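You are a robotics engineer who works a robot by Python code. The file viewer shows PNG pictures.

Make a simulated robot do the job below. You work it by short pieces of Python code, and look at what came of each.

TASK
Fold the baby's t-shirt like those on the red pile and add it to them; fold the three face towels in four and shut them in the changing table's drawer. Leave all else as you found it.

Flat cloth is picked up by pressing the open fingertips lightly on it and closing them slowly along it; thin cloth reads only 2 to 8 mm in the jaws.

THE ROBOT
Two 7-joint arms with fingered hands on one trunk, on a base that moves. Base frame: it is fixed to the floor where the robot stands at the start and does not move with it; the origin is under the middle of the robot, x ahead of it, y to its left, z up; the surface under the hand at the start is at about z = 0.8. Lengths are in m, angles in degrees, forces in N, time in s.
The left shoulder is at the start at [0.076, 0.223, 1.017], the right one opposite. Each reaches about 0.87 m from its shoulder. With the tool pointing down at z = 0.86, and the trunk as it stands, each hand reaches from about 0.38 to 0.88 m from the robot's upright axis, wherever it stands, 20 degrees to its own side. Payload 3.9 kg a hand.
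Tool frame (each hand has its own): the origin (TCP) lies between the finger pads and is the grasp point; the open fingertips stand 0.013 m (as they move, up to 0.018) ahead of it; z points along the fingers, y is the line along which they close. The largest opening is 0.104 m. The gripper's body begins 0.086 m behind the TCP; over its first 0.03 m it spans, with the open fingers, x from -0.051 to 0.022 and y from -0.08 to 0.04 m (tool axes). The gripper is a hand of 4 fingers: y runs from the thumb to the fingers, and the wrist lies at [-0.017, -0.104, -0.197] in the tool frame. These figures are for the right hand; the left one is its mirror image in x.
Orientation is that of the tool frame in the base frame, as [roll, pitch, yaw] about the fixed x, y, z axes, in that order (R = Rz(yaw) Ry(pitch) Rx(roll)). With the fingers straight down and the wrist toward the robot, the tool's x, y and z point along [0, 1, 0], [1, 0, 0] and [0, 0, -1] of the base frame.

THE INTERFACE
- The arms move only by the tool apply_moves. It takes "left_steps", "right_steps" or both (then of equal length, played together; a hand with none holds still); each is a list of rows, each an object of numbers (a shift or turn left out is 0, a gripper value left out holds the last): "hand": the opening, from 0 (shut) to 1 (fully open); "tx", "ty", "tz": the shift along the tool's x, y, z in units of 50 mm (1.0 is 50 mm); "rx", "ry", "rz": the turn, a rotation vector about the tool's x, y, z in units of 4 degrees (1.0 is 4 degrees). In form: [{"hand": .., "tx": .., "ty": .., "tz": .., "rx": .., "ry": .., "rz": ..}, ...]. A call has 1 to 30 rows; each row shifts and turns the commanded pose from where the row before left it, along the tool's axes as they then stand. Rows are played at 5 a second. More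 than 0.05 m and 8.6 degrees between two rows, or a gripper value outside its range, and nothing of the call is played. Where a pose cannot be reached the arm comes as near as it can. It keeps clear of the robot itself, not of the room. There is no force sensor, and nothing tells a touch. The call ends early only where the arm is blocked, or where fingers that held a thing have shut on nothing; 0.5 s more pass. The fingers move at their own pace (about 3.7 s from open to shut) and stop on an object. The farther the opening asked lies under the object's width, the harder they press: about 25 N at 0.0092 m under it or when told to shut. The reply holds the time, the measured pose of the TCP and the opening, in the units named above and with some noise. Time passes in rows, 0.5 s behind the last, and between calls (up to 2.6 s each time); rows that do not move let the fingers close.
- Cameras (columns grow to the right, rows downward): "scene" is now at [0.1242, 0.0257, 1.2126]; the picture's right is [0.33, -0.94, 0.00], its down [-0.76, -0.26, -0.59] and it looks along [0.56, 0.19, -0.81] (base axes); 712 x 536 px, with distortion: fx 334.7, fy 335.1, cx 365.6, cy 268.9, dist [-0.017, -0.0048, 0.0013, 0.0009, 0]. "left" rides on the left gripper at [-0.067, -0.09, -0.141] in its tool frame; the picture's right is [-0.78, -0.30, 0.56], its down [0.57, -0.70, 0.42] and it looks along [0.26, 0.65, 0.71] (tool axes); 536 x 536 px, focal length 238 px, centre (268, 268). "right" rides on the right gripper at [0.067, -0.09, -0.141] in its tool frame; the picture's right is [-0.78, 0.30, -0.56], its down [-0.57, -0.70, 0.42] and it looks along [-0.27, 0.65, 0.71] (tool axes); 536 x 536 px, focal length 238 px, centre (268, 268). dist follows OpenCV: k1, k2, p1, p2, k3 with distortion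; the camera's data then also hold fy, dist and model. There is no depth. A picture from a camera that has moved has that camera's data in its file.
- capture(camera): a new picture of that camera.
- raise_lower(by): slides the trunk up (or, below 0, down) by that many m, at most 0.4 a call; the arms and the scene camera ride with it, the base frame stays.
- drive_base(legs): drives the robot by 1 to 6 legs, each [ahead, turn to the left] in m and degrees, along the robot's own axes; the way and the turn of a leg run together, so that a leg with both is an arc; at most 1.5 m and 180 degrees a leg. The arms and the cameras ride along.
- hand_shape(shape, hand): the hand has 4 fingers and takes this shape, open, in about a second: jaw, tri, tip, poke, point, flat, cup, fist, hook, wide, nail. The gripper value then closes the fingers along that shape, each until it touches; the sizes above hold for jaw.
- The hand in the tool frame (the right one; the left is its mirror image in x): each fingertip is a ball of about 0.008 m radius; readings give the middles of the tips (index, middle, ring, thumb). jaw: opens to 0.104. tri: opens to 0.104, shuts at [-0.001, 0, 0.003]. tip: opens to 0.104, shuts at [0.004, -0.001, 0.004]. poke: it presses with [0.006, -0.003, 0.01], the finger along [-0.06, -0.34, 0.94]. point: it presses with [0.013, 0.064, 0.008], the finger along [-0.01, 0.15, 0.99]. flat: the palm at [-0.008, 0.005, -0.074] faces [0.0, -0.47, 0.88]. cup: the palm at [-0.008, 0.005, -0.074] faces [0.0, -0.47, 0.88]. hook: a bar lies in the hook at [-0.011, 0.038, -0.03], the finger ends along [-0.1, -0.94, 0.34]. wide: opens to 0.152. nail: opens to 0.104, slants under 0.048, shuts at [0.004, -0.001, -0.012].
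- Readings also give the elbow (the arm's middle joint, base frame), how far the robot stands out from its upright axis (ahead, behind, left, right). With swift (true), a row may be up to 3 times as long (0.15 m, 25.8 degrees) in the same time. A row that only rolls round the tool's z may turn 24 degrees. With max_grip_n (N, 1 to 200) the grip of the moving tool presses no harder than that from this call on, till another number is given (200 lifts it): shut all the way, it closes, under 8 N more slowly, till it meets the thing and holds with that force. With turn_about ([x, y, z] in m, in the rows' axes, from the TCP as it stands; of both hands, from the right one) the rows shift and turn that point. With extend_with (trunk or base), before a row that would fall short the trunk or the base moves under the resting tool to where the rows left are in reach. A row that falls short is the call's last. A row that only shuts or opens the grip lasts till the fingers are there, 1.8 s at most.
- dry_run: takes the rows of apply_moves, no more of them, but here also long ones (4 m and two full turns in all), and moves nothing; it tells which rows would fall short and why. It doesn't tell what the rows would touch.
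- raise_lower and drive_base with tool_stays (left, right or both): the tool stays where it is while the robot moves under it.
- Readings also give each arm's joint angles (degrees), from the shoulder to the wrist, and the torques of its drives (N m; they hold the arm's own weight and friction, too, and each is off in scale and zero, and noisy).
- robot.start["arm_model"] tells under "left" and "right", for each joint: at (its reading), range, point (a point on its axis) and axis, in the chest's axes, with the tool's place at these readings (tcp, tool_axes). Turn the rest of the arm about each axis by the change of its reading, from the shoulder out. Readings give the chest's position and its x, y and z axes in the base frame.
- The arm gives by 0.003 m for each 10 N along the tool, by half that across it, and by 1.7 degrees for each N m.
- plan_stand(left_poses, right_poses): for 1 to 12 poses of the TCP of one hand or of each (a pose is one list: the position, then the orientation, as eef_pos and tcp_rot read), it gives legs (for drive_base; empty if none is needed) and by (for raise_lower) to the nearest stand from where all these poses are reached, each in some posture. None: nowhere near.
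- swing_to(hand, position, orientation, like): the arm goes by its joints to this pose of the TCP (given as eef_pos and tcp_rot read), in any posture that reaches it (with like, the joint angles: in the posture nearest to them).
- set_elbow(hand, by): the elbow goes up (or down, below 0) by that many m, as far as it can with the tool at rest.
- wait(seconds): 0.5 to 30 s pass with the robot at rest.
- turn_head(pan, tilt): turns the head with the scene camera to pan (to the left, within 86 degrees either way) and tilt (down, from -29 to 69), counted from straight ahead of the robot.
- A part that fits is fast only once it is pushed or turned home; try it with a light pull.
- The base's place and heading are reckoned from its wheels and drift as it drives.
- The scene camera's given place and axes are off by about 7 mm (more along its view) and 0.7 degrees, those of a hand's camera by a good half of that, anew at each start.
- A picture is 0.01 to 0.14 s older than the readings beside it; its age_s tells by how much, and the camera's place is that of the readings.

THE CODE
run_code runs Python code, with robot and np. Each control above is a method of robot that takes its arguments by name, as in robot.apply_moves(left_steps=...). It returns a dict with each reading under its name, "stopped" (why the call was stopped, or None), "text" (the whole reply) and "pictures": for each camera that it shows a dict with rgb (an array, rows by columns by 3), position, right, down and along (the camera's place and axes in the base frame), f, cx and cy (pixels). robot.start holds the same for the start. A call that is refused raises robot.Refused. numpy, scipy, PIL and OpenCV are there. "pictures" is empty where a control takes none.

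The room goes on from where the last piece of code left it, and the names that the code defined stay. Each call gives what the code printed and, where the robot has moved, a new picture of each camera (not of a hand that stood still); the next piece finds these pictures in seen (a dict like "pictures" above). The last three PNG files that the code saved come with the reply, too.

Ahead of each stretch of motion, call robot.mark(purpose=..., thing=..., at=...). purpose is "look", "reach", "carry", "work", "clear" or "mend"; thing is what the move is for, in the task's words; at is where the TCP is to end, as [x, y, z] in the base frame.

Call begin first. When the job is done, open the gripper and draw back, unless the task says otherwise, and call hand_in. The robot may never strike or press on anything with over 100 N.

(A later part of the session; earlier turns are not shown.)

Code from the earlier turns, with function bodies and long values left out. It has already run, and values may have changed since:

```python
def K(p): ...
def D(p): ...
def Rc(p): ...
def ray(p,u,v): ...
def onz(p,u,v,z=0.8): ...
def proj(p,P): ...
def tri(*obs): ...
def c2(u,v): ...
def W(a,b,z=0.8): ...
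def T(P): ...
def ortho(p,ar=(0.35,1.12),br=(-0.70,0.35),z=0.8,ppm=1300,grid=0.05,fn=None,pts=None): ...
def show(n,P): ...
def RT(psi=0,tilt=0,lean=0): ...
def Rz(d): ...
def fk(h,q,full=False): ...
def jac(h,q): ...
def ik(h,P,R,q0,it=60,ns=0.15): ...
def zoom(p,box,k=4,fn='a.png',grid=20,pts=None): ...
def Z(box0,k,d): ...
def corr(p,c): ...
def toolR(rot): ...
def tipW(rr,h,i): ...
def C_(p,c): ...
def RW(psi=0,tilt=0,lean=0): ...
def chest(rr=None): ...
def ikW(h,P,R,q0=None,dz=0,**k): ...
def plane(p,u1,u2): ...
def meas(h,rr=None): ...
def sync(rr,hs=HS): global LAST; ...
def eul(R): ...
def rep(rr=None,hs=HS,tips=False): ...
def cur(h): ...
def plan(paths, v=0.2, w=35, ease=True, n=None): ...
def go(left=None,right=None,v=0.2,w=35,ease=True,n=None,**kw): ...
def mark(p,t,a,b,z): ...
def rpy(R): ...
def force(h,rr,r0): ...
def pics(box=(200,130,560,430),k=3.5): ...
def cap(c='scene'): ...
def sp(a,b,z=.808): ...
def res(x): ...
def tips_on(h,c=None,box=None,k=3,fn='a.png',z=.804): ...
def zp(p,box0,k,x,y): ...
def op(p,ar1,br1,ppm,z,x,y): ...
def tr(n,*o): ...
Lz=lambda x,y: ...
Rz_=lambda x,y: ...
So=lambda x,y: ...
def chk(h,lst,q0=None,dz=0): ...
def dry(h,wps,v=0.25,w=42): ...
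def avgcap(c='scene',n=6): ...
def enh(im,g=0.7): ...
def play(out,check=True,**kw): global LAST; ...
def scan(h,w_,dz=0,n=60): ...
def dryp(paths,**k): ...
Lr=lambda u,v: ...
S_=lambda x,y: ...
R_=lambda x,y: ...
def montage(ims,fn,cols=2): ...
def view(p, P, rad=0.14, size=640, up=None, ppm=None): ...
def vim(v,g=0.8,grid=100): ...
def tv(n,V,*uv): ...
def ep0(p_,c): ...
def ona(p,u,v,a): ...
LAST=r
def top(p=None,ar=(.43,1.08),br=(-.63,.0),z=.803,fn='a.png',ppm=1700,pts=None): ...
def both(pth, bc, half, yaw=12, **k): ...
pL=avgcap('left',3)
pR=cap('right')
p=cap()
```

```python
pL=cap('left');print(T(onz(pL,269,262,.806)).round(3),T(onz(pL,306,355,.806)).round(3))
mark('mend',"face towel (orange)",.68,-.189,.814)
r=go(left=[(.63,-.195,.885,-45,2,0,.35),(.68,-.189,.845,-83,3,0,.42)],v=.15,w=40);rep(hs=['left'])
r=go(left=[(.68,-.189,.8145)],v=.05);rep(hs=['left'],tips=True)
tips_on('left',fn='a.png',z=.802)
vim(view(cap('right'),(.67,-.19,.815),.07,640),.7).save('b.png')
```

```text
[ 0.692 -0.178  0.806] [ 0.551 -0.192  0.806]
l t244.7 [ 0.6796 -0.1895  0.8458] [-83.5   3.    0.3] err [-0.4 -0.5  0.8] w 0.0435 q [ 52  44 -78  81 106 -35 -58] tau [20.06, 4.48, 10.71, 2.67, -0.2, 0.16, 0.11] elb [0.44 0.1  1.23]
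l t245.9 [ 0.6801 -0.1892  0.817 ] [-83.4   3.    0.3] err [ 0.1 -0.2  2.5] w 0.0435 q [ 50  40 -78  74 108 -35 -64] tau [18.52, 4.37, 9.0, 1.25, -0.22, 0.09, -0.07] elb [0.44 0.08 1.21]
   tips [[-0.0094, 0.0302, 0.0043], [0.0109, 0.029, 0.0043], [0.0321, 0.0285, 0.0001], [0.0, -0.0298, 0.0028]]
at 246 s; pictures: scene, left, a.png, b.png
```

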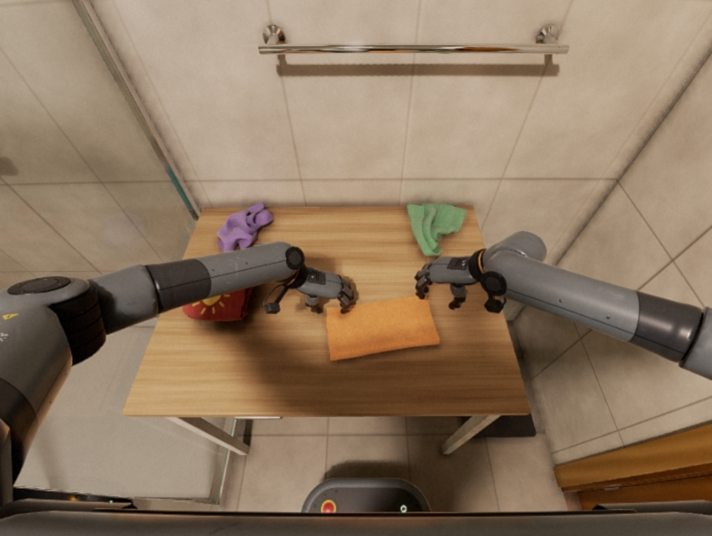

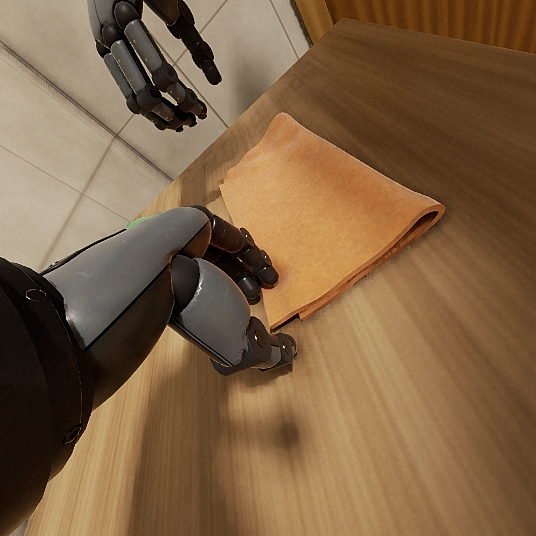

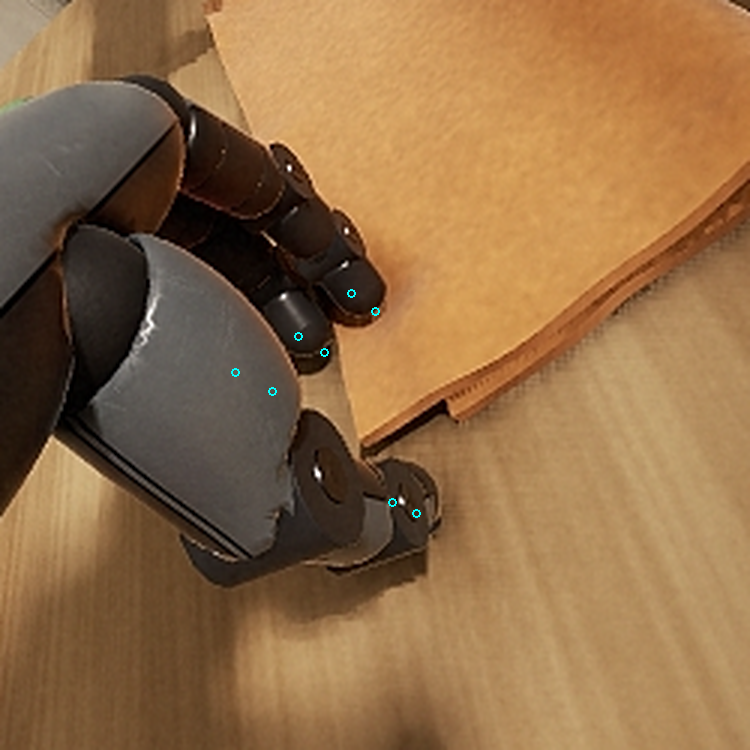

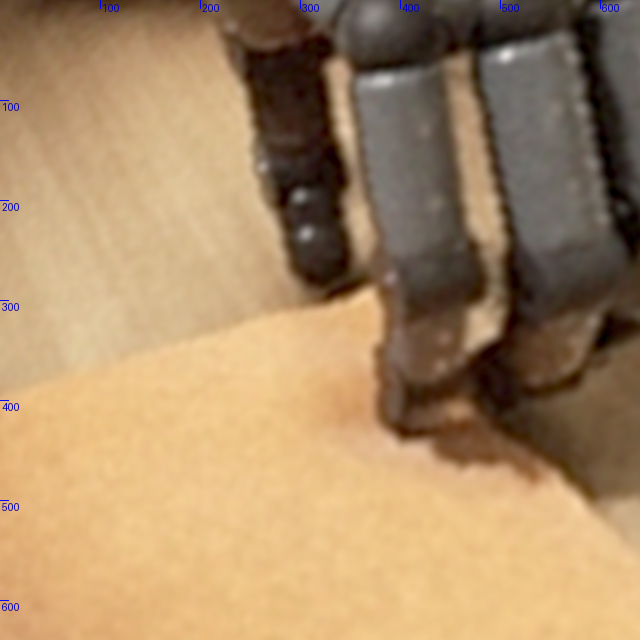

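```python
r=go(left=[(.678,-.205,.8138,-83,3,0,0)],n=9,ease=False,max_grip_n=15);rep(hs=['left'],tips=True)
r=go(left=[(.668,-.205,.84,-83,3,0,0)],v=.05);rep(hs=['left'],tips=True)
vim(view(cap('right'),(.66,-.19,.815),.07,640),.7).save('b.png')
```

```text
l t248.1 [ 0.6795 -0.2064  0.8175] [-83.3   3.2   0.5] err [ 1.5 -1.4  3.7] w 0.0 q [ 50  39 -79  74 106 -34 -62] tau [15.66, 4.63, 6.0, 0.75, -0.41, -0.25, -0.05] elb [0.44 0.07 1.21]
   tips [[-0.0084, 0.0111, 0.0037], [0.0108, 0.0051, 0.005], [0.0303, 0.0023, 0.0017], [-0.0006, -0.0117, 0.0023]]
l t249.2 [ 0.6683 -0.2046  0.8404] [-83.4   2.8   0.4] err [0.3 0.4 0.4] w 0.0 q [ 52  44 -81  83 103 -32 -54] tau [19.21, 3.63, 10.91, 1.77, -0.19, 0.14, -0.04] elb [0.44 0.09 1.23]
   tips [[-0.0084, 0.0089, 0.004], [0.0112, 0.0041, 0.0062], [0.0285, 0.001, 0.0007], [0.0013, -0.01, 0.0037]]
at 249 s; pictures: scene, left, b.png
```

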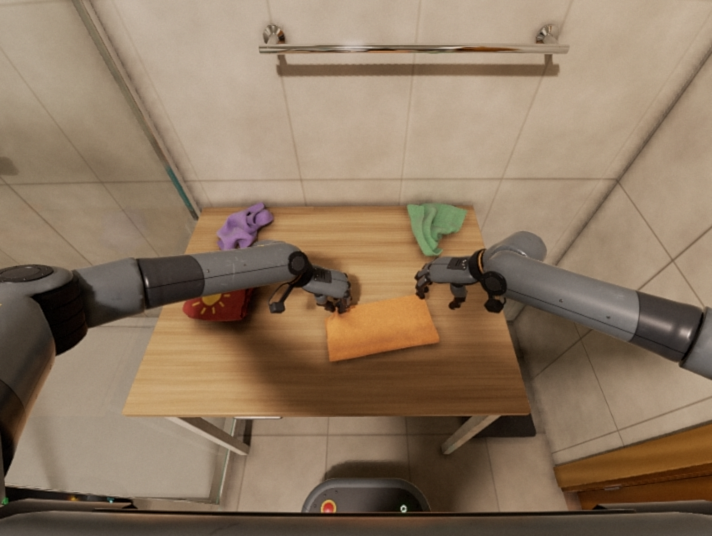

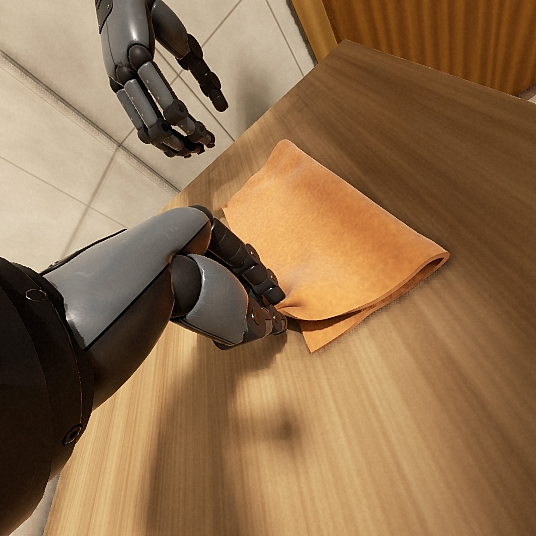

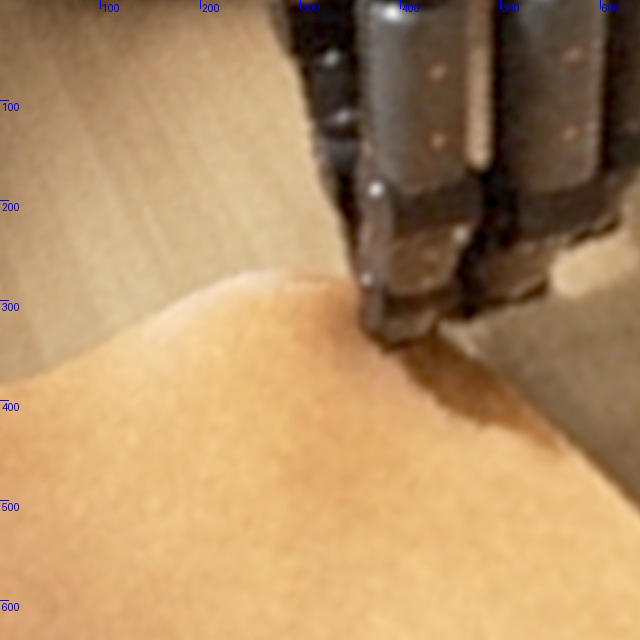

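```python
r=go(left=[(.635,-.208,.873,-83,3,0),(.595,-.213,.897,-83,3,0),(.565,-.217,.902,-83,3,0)],v=.07);rep(hs=['left'],tips=True)
pL=cap('left');p=cap()
top(p,ar=(.48,.78),br=(-.52,-.1),ppm=2200,z=.805)
```

```text
l t251.7 [ 0.5651 -0.2169  0.9025] [-83.2   3.    0. ] err [0.1 0.1 0.5] w 0.0 q [ 54  60 -91 116  72 -24 -18] tau [15.18, 3.78, 10.63, 3.16, -0.52, 0.53, 0.07] elb [0.41 0.16 1.28]
   tips [[-0.0084, 0.0089, 0.004], [0.0112, 0.0041, 0.0062], [0.0285, 0.001, 0.0007], [0.0013, -0.01, 0.0037]]
at 252 s; pictures: scene, left, a.png
```

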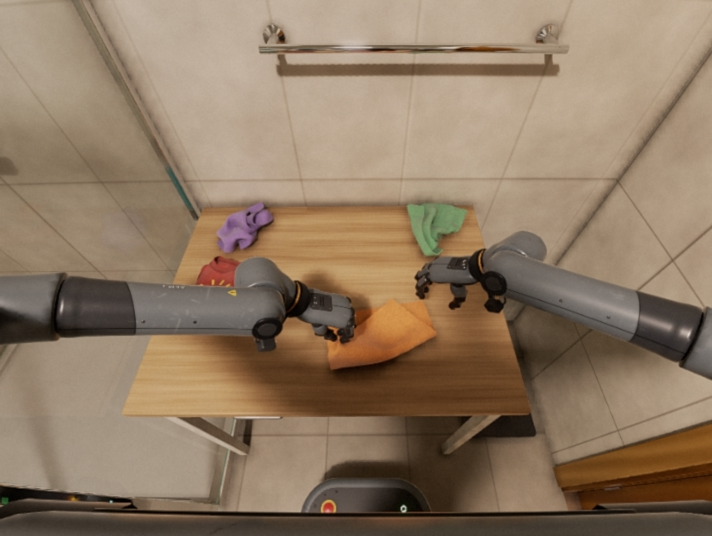

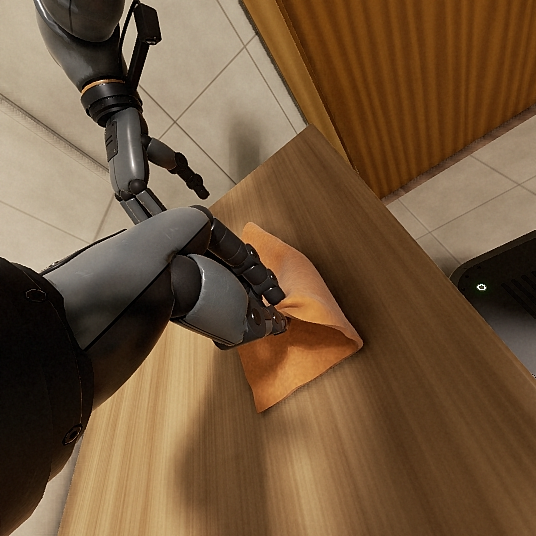

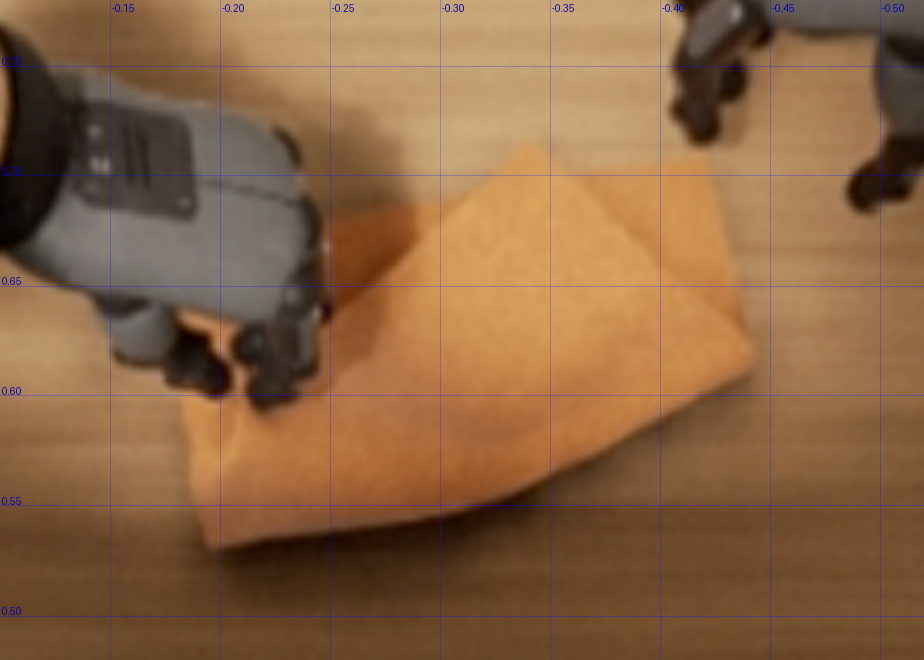

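```python
pR=avgcap('right',3);p=avgcap('scene',3)
V=[view(q,(.66,-.35,.815),.11,640) for q in(pR,p)]
montage([vim(v,.75) for v in V],'a.png')
```

```text
at 252 s; pictures: a.png
```

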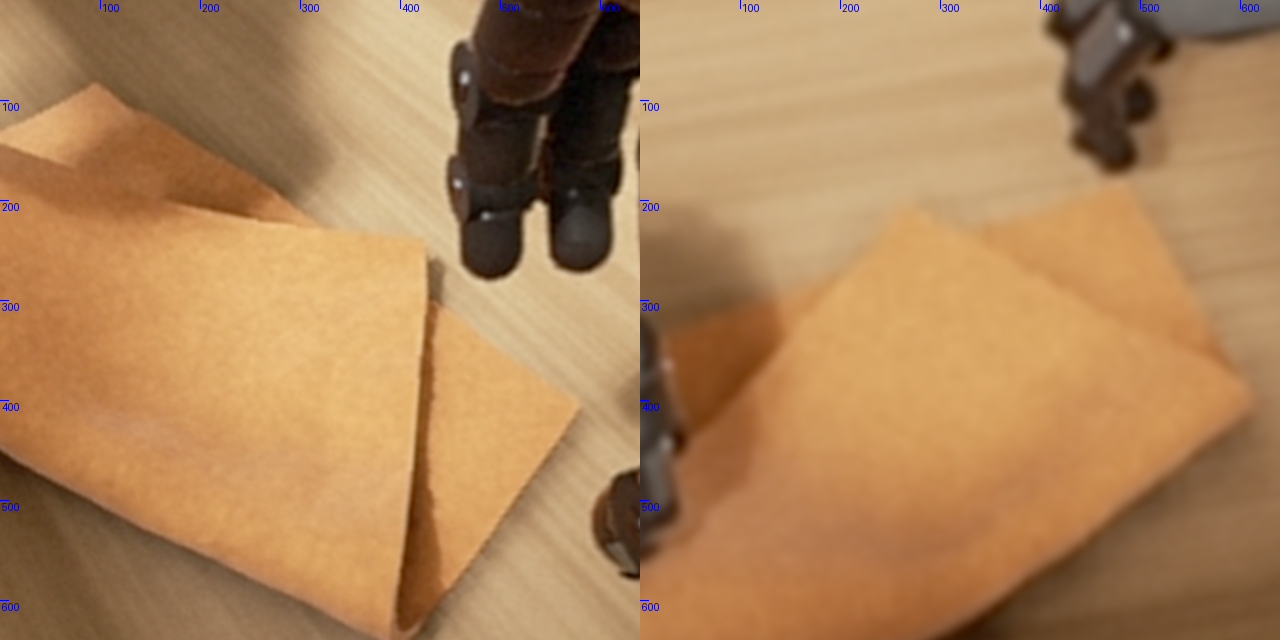

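```python
tv('corner',V,(425,238),(265,203));c=T(onz(pL,259,413,.803));print(c.round(3),T(onz(p,425,297,.803)).round(3))
ta,tb=c[0]-.012,c[1]-.033
mark('mend',"face towel (orange)",ta,tb,.826)
r=go(left=[(.595,tb-.007,.882,-83,3,0),(.628,tb-.003,.855,-83,8,0),(ta,tb,.826,-83,15,0)],v=.06);rep(hs=['left'])
p=top(ar=(.48,.78),br=(-.52,-.1),ppm=2200,z=.805)
```

```text
corner [ 0.7151 -0.3407  0.8102] [0.0018 0.0018]
[ 0.655 -0.174  0.803] [ 0.72  -0.429  0.803]
l t254.4 [ 0.6432 -0.2065  0.8268] [-83.5  15.    0.1] err [-0.2  0.4  0.8] w 0.0 q [ 40  44 -69  81 117 -34 -77] tau [17.16, 4.25, 10.11, 2.88, 0.11, 0.04, 0.01] elb [0.4  0.11 1.19]
at 254 s; pictures: scene, left, a.png
```

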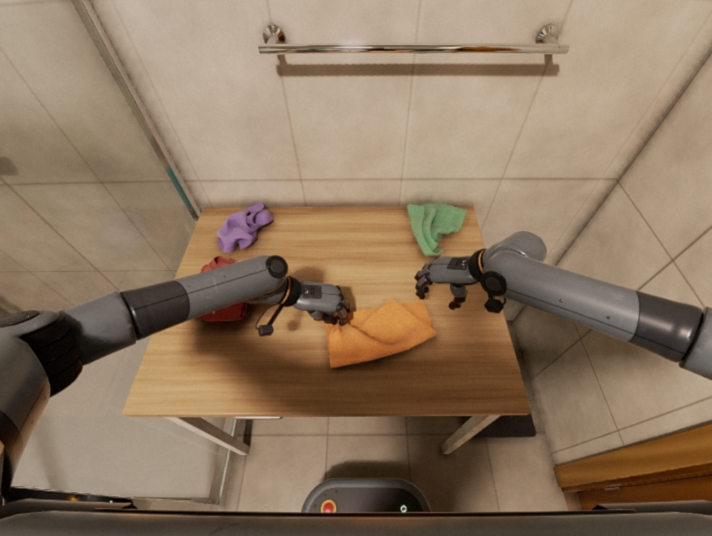

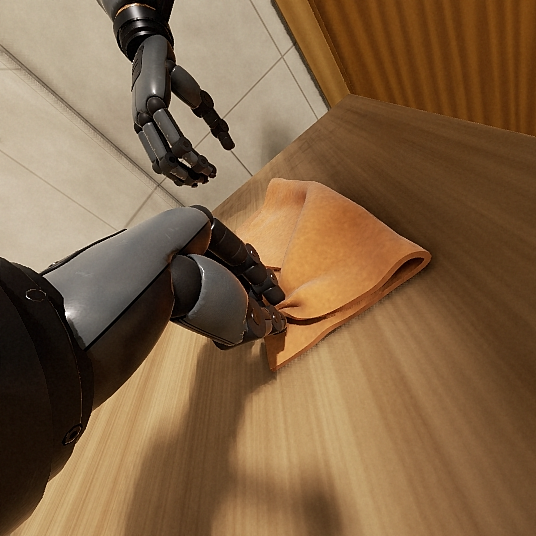

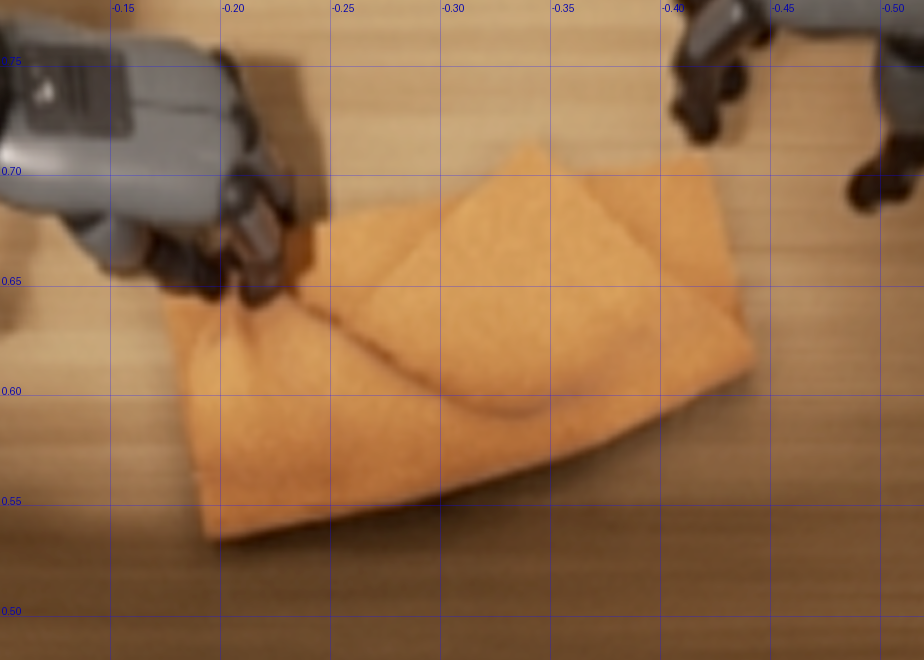

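```python
for ps in(125,140,155):
    dryp({'right':[(.69,-.38,.88,(60+ps)/2,2,0,.45),(.693,-.338,.85,ps,3,0,.42),(.693,-.338,.815,ps,3,0,.42),(.68,-.34,.85,ps,3,0),(.69,-.40,.83,ps-40,10,0)]},n=28)
```

```text
28 right hand would fall short: row 17 (row 17: the arm is stretched; short by 0.016 m and 0.0 degrees; another posture of the arm reaches the last pose; with extend_with the robot looks for a place from which the rows are in reach)
28 right hand would fall short: row 16, 17, 18 (row 16: the arm is stretched; short by 0.008 m and 3.0 degrees; another posture of the arm reaches the last pose; with extend_with the robot looks for a place from which the rows are in
31 right hand would fall short: row 16, 17, 18, 19, 20, 21 (row 16: the arm is stretched; short by 0.004 m and 3.0 degrees; the last pose is in reach with the trunk moved by -0.1 m; with extend_with the robot looks for a place from w
at 254 s; pictures: scene
```

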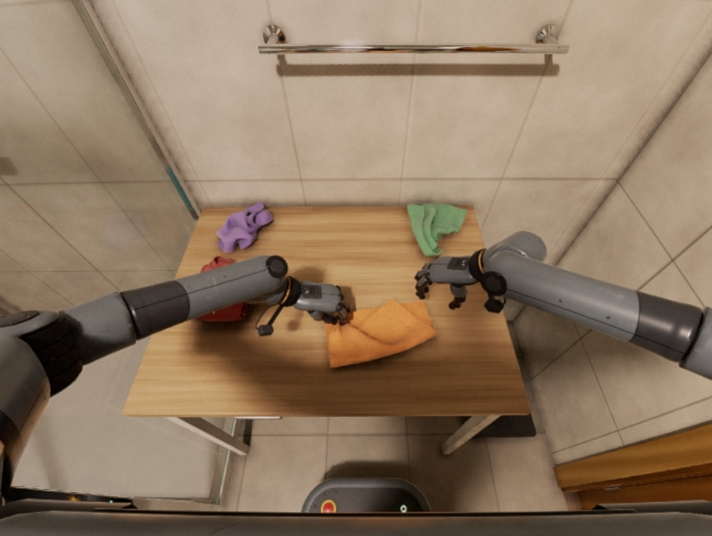

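```python
mark('mend',"face towel (orange)",.694,-.338,.816)
r=robot.raise_lower(by=-0.09,tool_stays='both');sync(r);rep()
r=go(right=[(.69,-.38,.88,100,2,0,.45),(.694,-.338,.845,135,3,0,.42)],v=.12,w=35)
r=go(right=[(.694,-.338,.8175)],v=.05);rep(hs=['right'],tips=True)
tips_on('right',fn='a.png',z=.803)
p=top(ar=(.58,.78),br=(-.48,-.2),ppm=3000,z=.805,fn='b.png',pts=[T(tipW(LAST,'right',i)) for i in range(4)])
```

```text
l t256.2 [ 0.6437 -0.2062  0.8272] [-83.3  14.7   0.3] err [0. 0. 0.] w 0.0 q [ 49  57 -74  98 116 -31 -63] tau [17.72, 4.61, 12.2, 2.15, -0.07, 0.15, -0.02] elb [0.41 0.15 1.16]
r t256.2 [ 0.6603 -0.44    0.9011] [59.7 -0.  -0.1] err [0. 0. 0.] w 0.0513 q [ 36  69 -55 115  76 -42 -12] tau [16.84, 5.75, 14.1, 3.02, -0.83, 0.45, 0.17] elb [ 0.35 -0.74  1.18]
r t260.3 [ 0.6935 -0.3379  0.818 ] [135.1   3.2   0.1] err [-0.5  0.1  0.5] w 0.0447 q [  59   20  -59   47  102  -88 -107] tau [23.53, 3.04, 8.05, 3.16, -0.22, -0.16, 0.19] elb [ 0.48 -0.52  1.13]
   tips [[0.0099, 0.0298, 0.0042], [-0.0115, 0.0301, 0.0043], [-0.0323, 0.0298, 0.0011], [0.0003, -0.0312, 0.0033]]
at 260 s; pictures: scene, right, a.png, b.png
```

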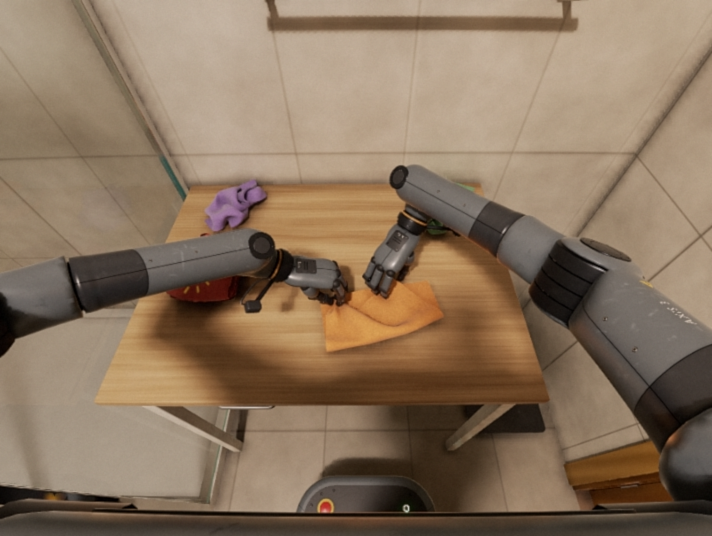

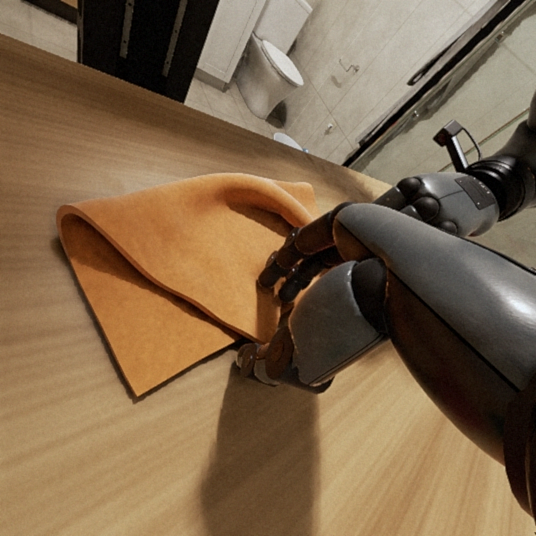

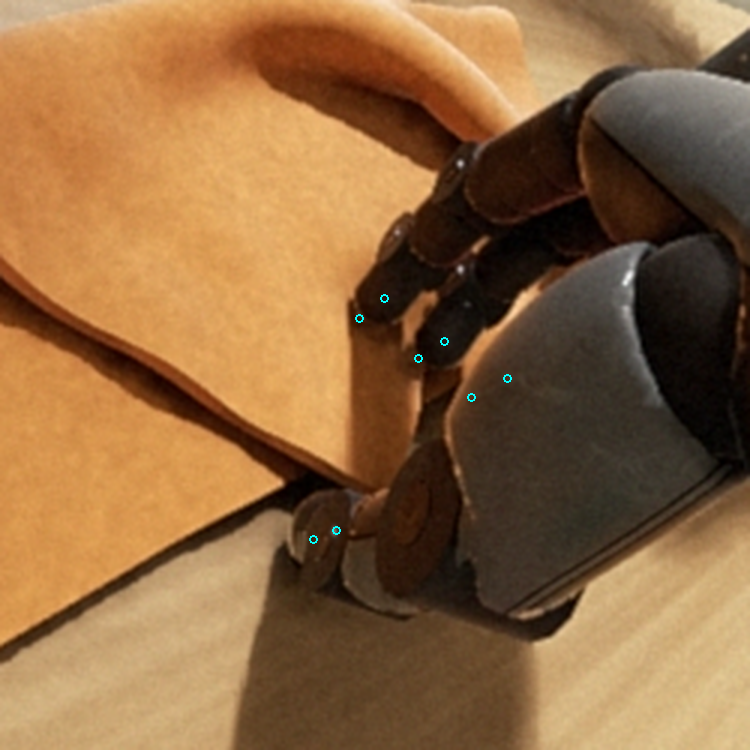

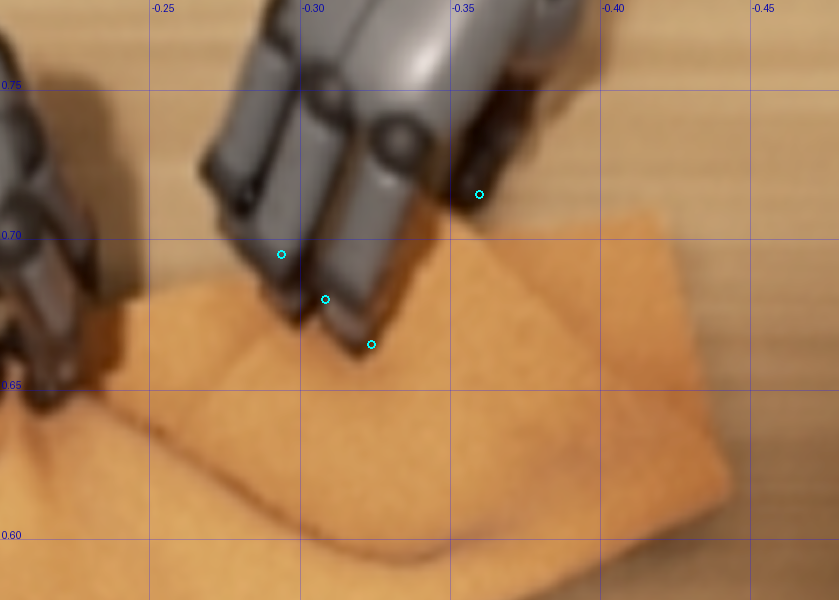

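```python
r=go(right=[(.692,-.336,.817,135,3,0,0)],n=9,ease=False,max_grip_n=15);rep(hs=['right'],tips=True)
r=go(right=[(.688,-.345,.845,130,3,0,0)],v=.05);rep(hs=['right'],tips=True)
p=top(ar=(.48,.78),br=(-.52,-.1),ppm=2200,z=.803)
```

```text
r t262.8 [ 0.6914 -0.3363  0.8172] [135.1   3.2   0.1] err [-0.6 -0.3  0.2] w 0.0126 q [  59   21  -59   48  102  -87 -106] tau [22.78, 3.29, 7.47, 2.98, -0.38, -0.25, 0.12] elb [ 0.48 -0.53  1.13]
   tips [[0.0079, 0.0121, 0.0027], [-0.0114, 0.0122, 0.0025], [-0.0295, 0.0088, 0.0009], [0.0015, -0.0068, -0.0008]]
r t264.1 [ 0.688  -0.3446  0.8444] [130.4   3.3  -0.2] err [-0.   0.4 -0.6] w 0.0084 q [ 57  29 -59  62 105 -84 -97] tau [24.9, 3.49, 10.91, 3.36, 0.1, -0.27, 0.14] elb [ 0.47 -0.57  1.14]
   tips [[0.0079, 0.0117, 0.0042], [-0.0111, 0.011, 0.0033], [-0.0298, 0.0073, 0.0011], [0.0004, -0.0059, 0.0012]]
at 264 s; pictures: scene, right, a.png
```

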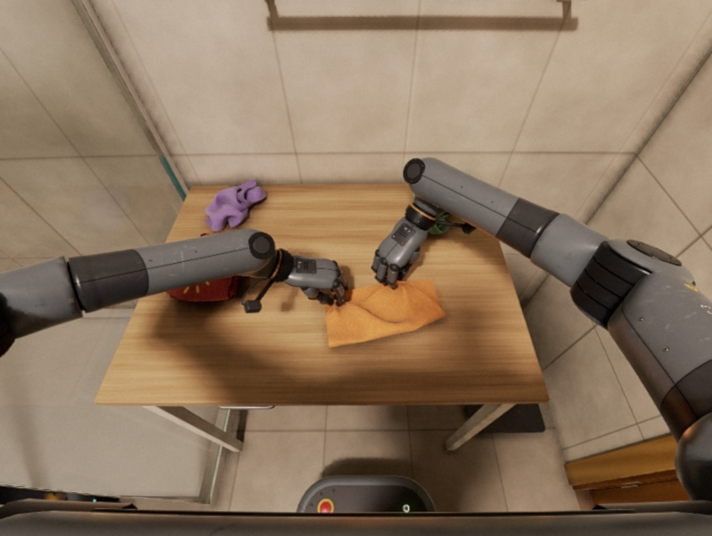

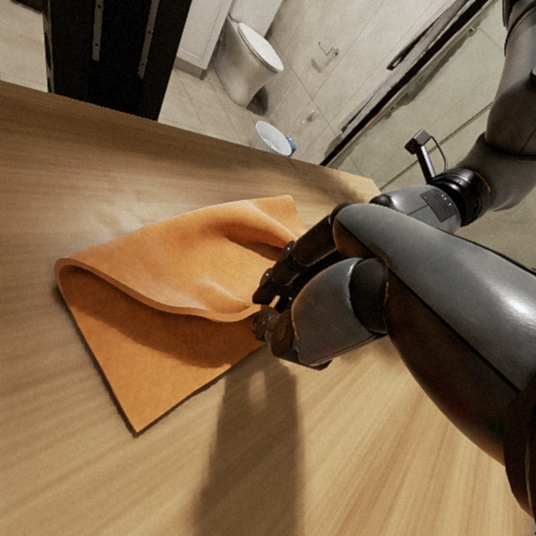

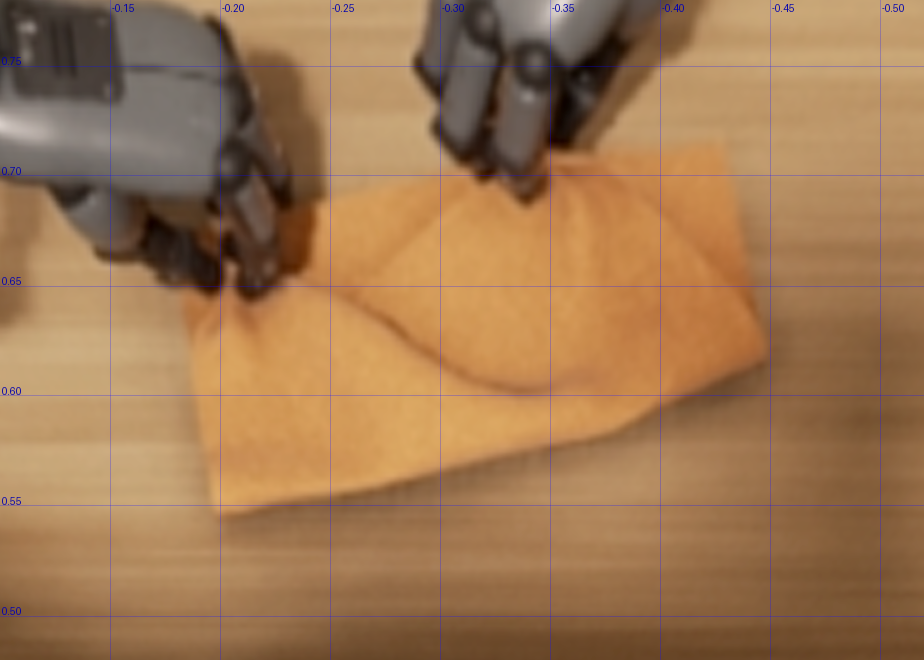

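```python
pL=cap('left');pR=cap('right')
cR=T(onz(pR,136,434,.803));print(cR.round(3));zoom(pL,(230,230,460,400),3,'b.png')
def pair(c,ang,d,half,z):
    n=np.array([np.cos(np.radians(ang)),np.sin(np.radians(ang))]);u=np.array([-n[1],n[0]]);c=np.array(c)
    return (*(c-d*n+half*u),z),(*(c-d*n-half*u),z)
L=[];R=[]
for d,z,ps in((.05,.875,110),(.10,.90,101),(.115,.903,101)):
    l_,r_=pair((.69,-.304),11,d,.096,z);L.append((*l_,-79,8,0));R.append((*r_,ps,8,0))
mark('mend',"face towel (orange)",*R[-1][:3])
r=go(left=L,right=R,v=.07,w=25);rep()
p=top(ar=(.48,.78),br=(-.52,-.1),ppm=2200,z=.803)
```

```text
[ 0.717 -0.433  0.803]
l t267.0 [ 0.5597 -0.2324  0.9023] [-78.8   8.    0.1] err [ 0.9 -0.7 -0.7] w 0.0 q [ 60  70 -91 129  66 -21  -2] tau [15.19, 3.7, 10.17, 1.98, -0.5, 0.61, 0.03] elb [0.4  0.18 1.23]
r t267.0 [ 0.5949 -0.4205  0.9021] [101.1   8.1   0.1] err [-0.5 -0.3 -0.9] w 0.0078 q [ 35  66 -48 110 111 -62 -68] tau [16.98, 4.97, 13.07, 2.78, 0.08, 0.08, 0.13] elb [ 0.35 -0.73  1.17]
at 267 s; pictures: scene, right, left, b.png, a.png
```

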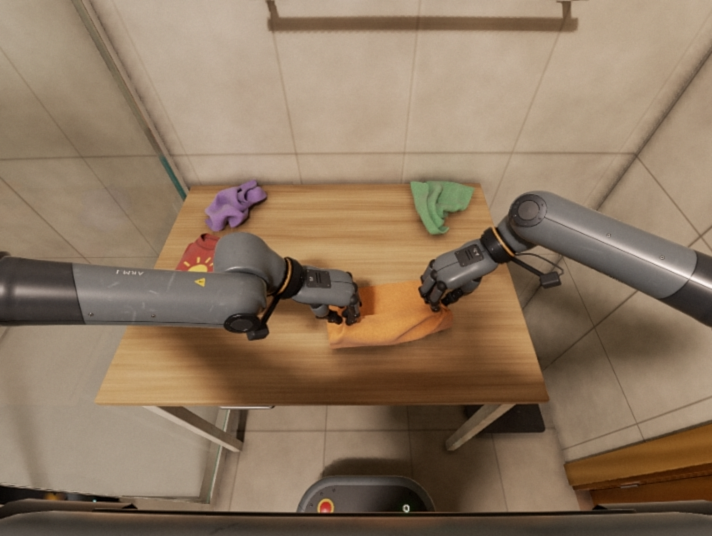

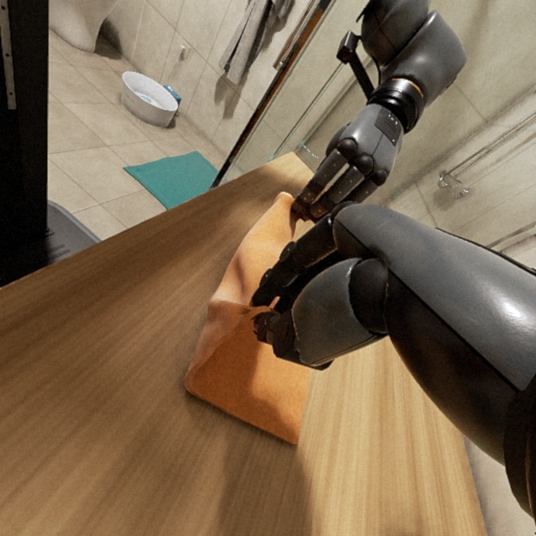

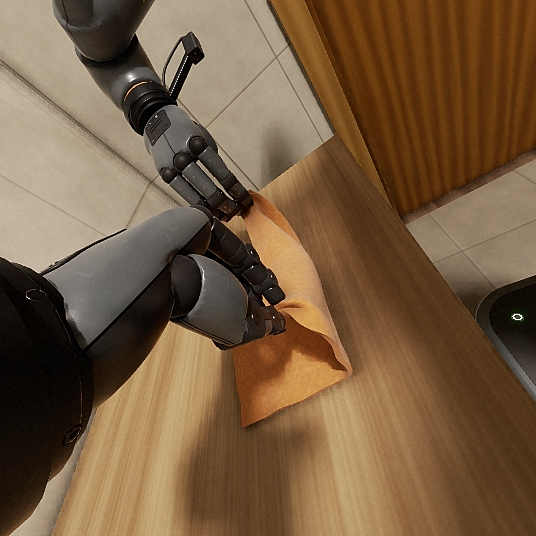

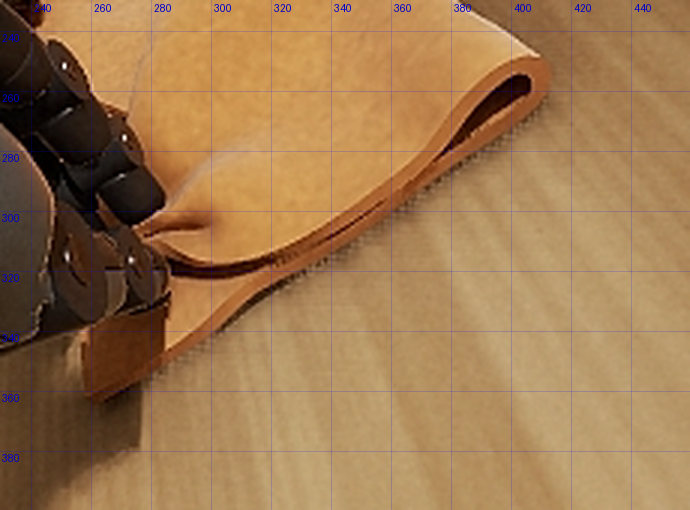

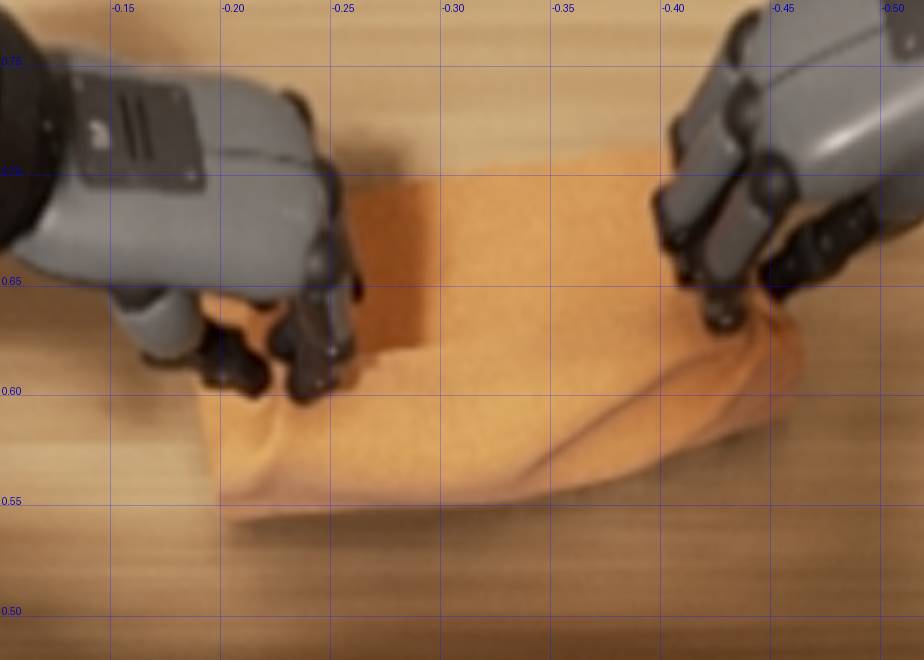

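```python
pL=cap('left');pR=cap('right')
cL=T(onz(pL,244,428,.802));cR=T(onz(pR,297,445,.802));print(cL.round(3),cR.round(3),T(onz(pL,352,375,.808)).round(3),T(onz(pR,185,388,.808)).round(3))
cc=(cL[:2]+cR[:2])/2;ang=np.degrees(np.arctan2(cR[0]-cL[0],cL[1]-cR[1]));print(cc,ang,np.linalg.norm(cL-cR))
L=[];R=[]
for d,z,t in((.08,.885,8),(.04,.853,12),(.018,.827,15)):
    l_,r_=pair(cc,ang,d,.098,z);L.append((*l_,-90+ang,t,0));R.append((*r_,90+ang,t,0))
mark('work',"face towel (orange)",*R[-1][:3])
r=go(left=L,right=R,v=.06,w=25);rep()
p=top(ar=(.48,.78),br=(-.52,-.1),ppm=2200,z=.805)
```

```text
[ 0.668 -0.18   0.802] [ 0.721 -0.432  0.802] [ 0.537 -0.201  0.808] [ 0.593 -0.459  0.808]
[ 0.69458295 -0.306201  ] 11.882940255033262 0.2574499951728029
l t269.8 [ 0.6573 -0.2146  0.8259] [-78.2  15.2  -0.2] err [ 0.5 -0.6 -1.1] w 0.0 q [ 50  56 -76  98 114 -25 -57] tau [17.65, 4.67, 11.63, 1.92, -0.08, 0.2, 0.02] elb [0.42 0.14 1.17]
r t269.8 [ 0.6966 -0.4056  0.8263] [101.9  14.8  -0. ] err [-0.5  0.2 -0.7] w 0.0078 q [ 45  40 -49  65 114 -73 -90] tau [22.42, 5.0, 10.45, 3.88, 0.24, -0.03, 0.2] elb [ 0.43 -0.63  1.12]
at 270 s; pictures: scene, right, left, a.png
```

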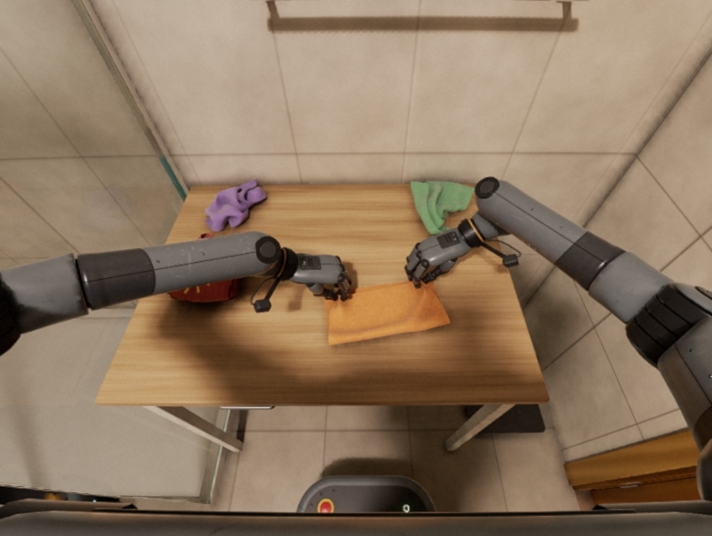

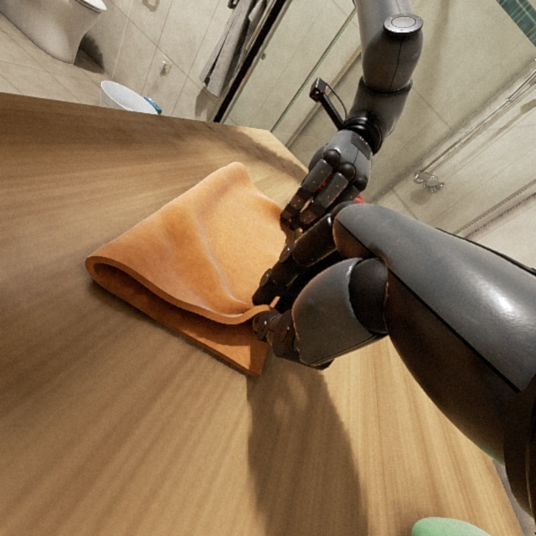

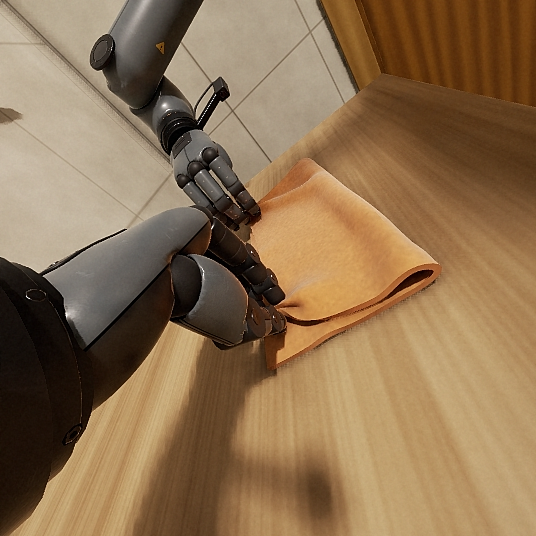

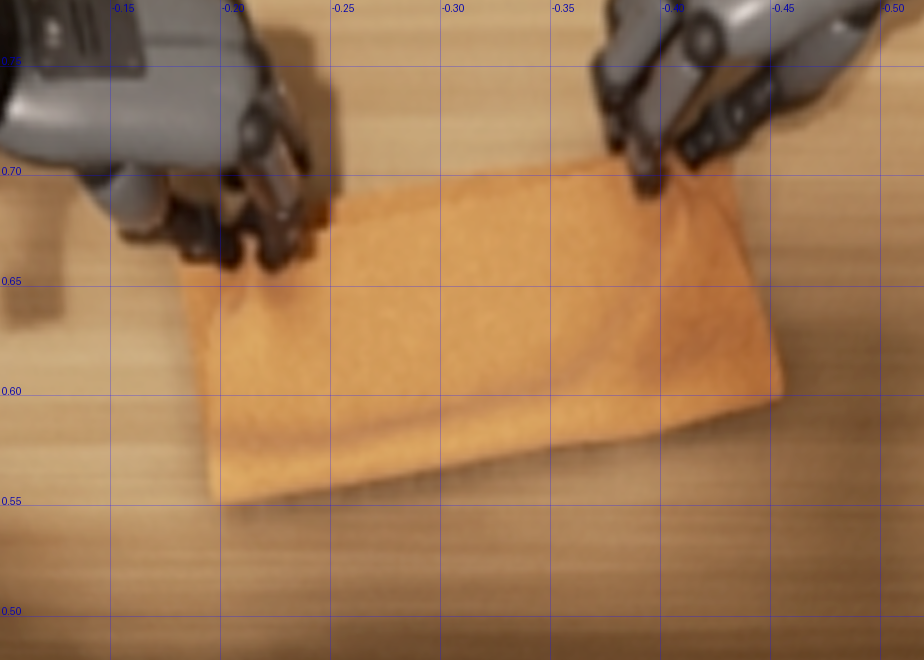

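```python
mark('clear',"face towel (orange)",.70,-.46,.90)
r=go(left=[(.654,-.212,.826,None,None,None,.3)],right=[(.696,-.408,.826,None,None,None,.3)],n=6,ease=False)
r=go(left=[(.648,-.185,.838,-78,15,0,.35),(.66,-.13,.90,-50,8,0,.45),(.70,-.10,.95,-20,0,0,.5)],right=[(.702,-.435,.838,102,15,0,.35),(.69,-.45,.88,102,5,0,.5),(.67,-.43,.92,102,0,0,.7)],v=.1);rep()
p=top(ar=(.48,.78),br=(-.52,-.1),ppm=2200,z=.805)
pL=cap('left');pR=cap('right')
montage([enh(ortho(q,ar=(.52,.76),br=(-.5,-.14),z=.805,ppm=2200,grid=.02),.8) for q in(pL,pR)],'b.png',cols=1)
```

```text
l t276.6 [ 0.7006 -0.1001  0.9493] [-19.9   0.1  -0.3] err [ 0.6 -0.1 -0.7] w 0.0507 q [ 46  73 -67 121  42 -49  54] tau [15.81, 5.26, 12.22, 1.31, -0.91, 0.35, 0.01] elb [0.37 0.2  1.21]
r t276.6 [ 0.6698 -0.4303  0.9189] [102.1   0.3   0. ] err [-0.2 -0.3 -1.1] w 0.0717 q [ 48  58 -53  96 107 -69 -67] tau [19.83, 4.89, 13.16, 2.69, -0.28, 0.22, 0.22] elb [ 0.4  -0.7   1.18]
at 277 s; pictures: scene, right, left, a.png, b.png
```

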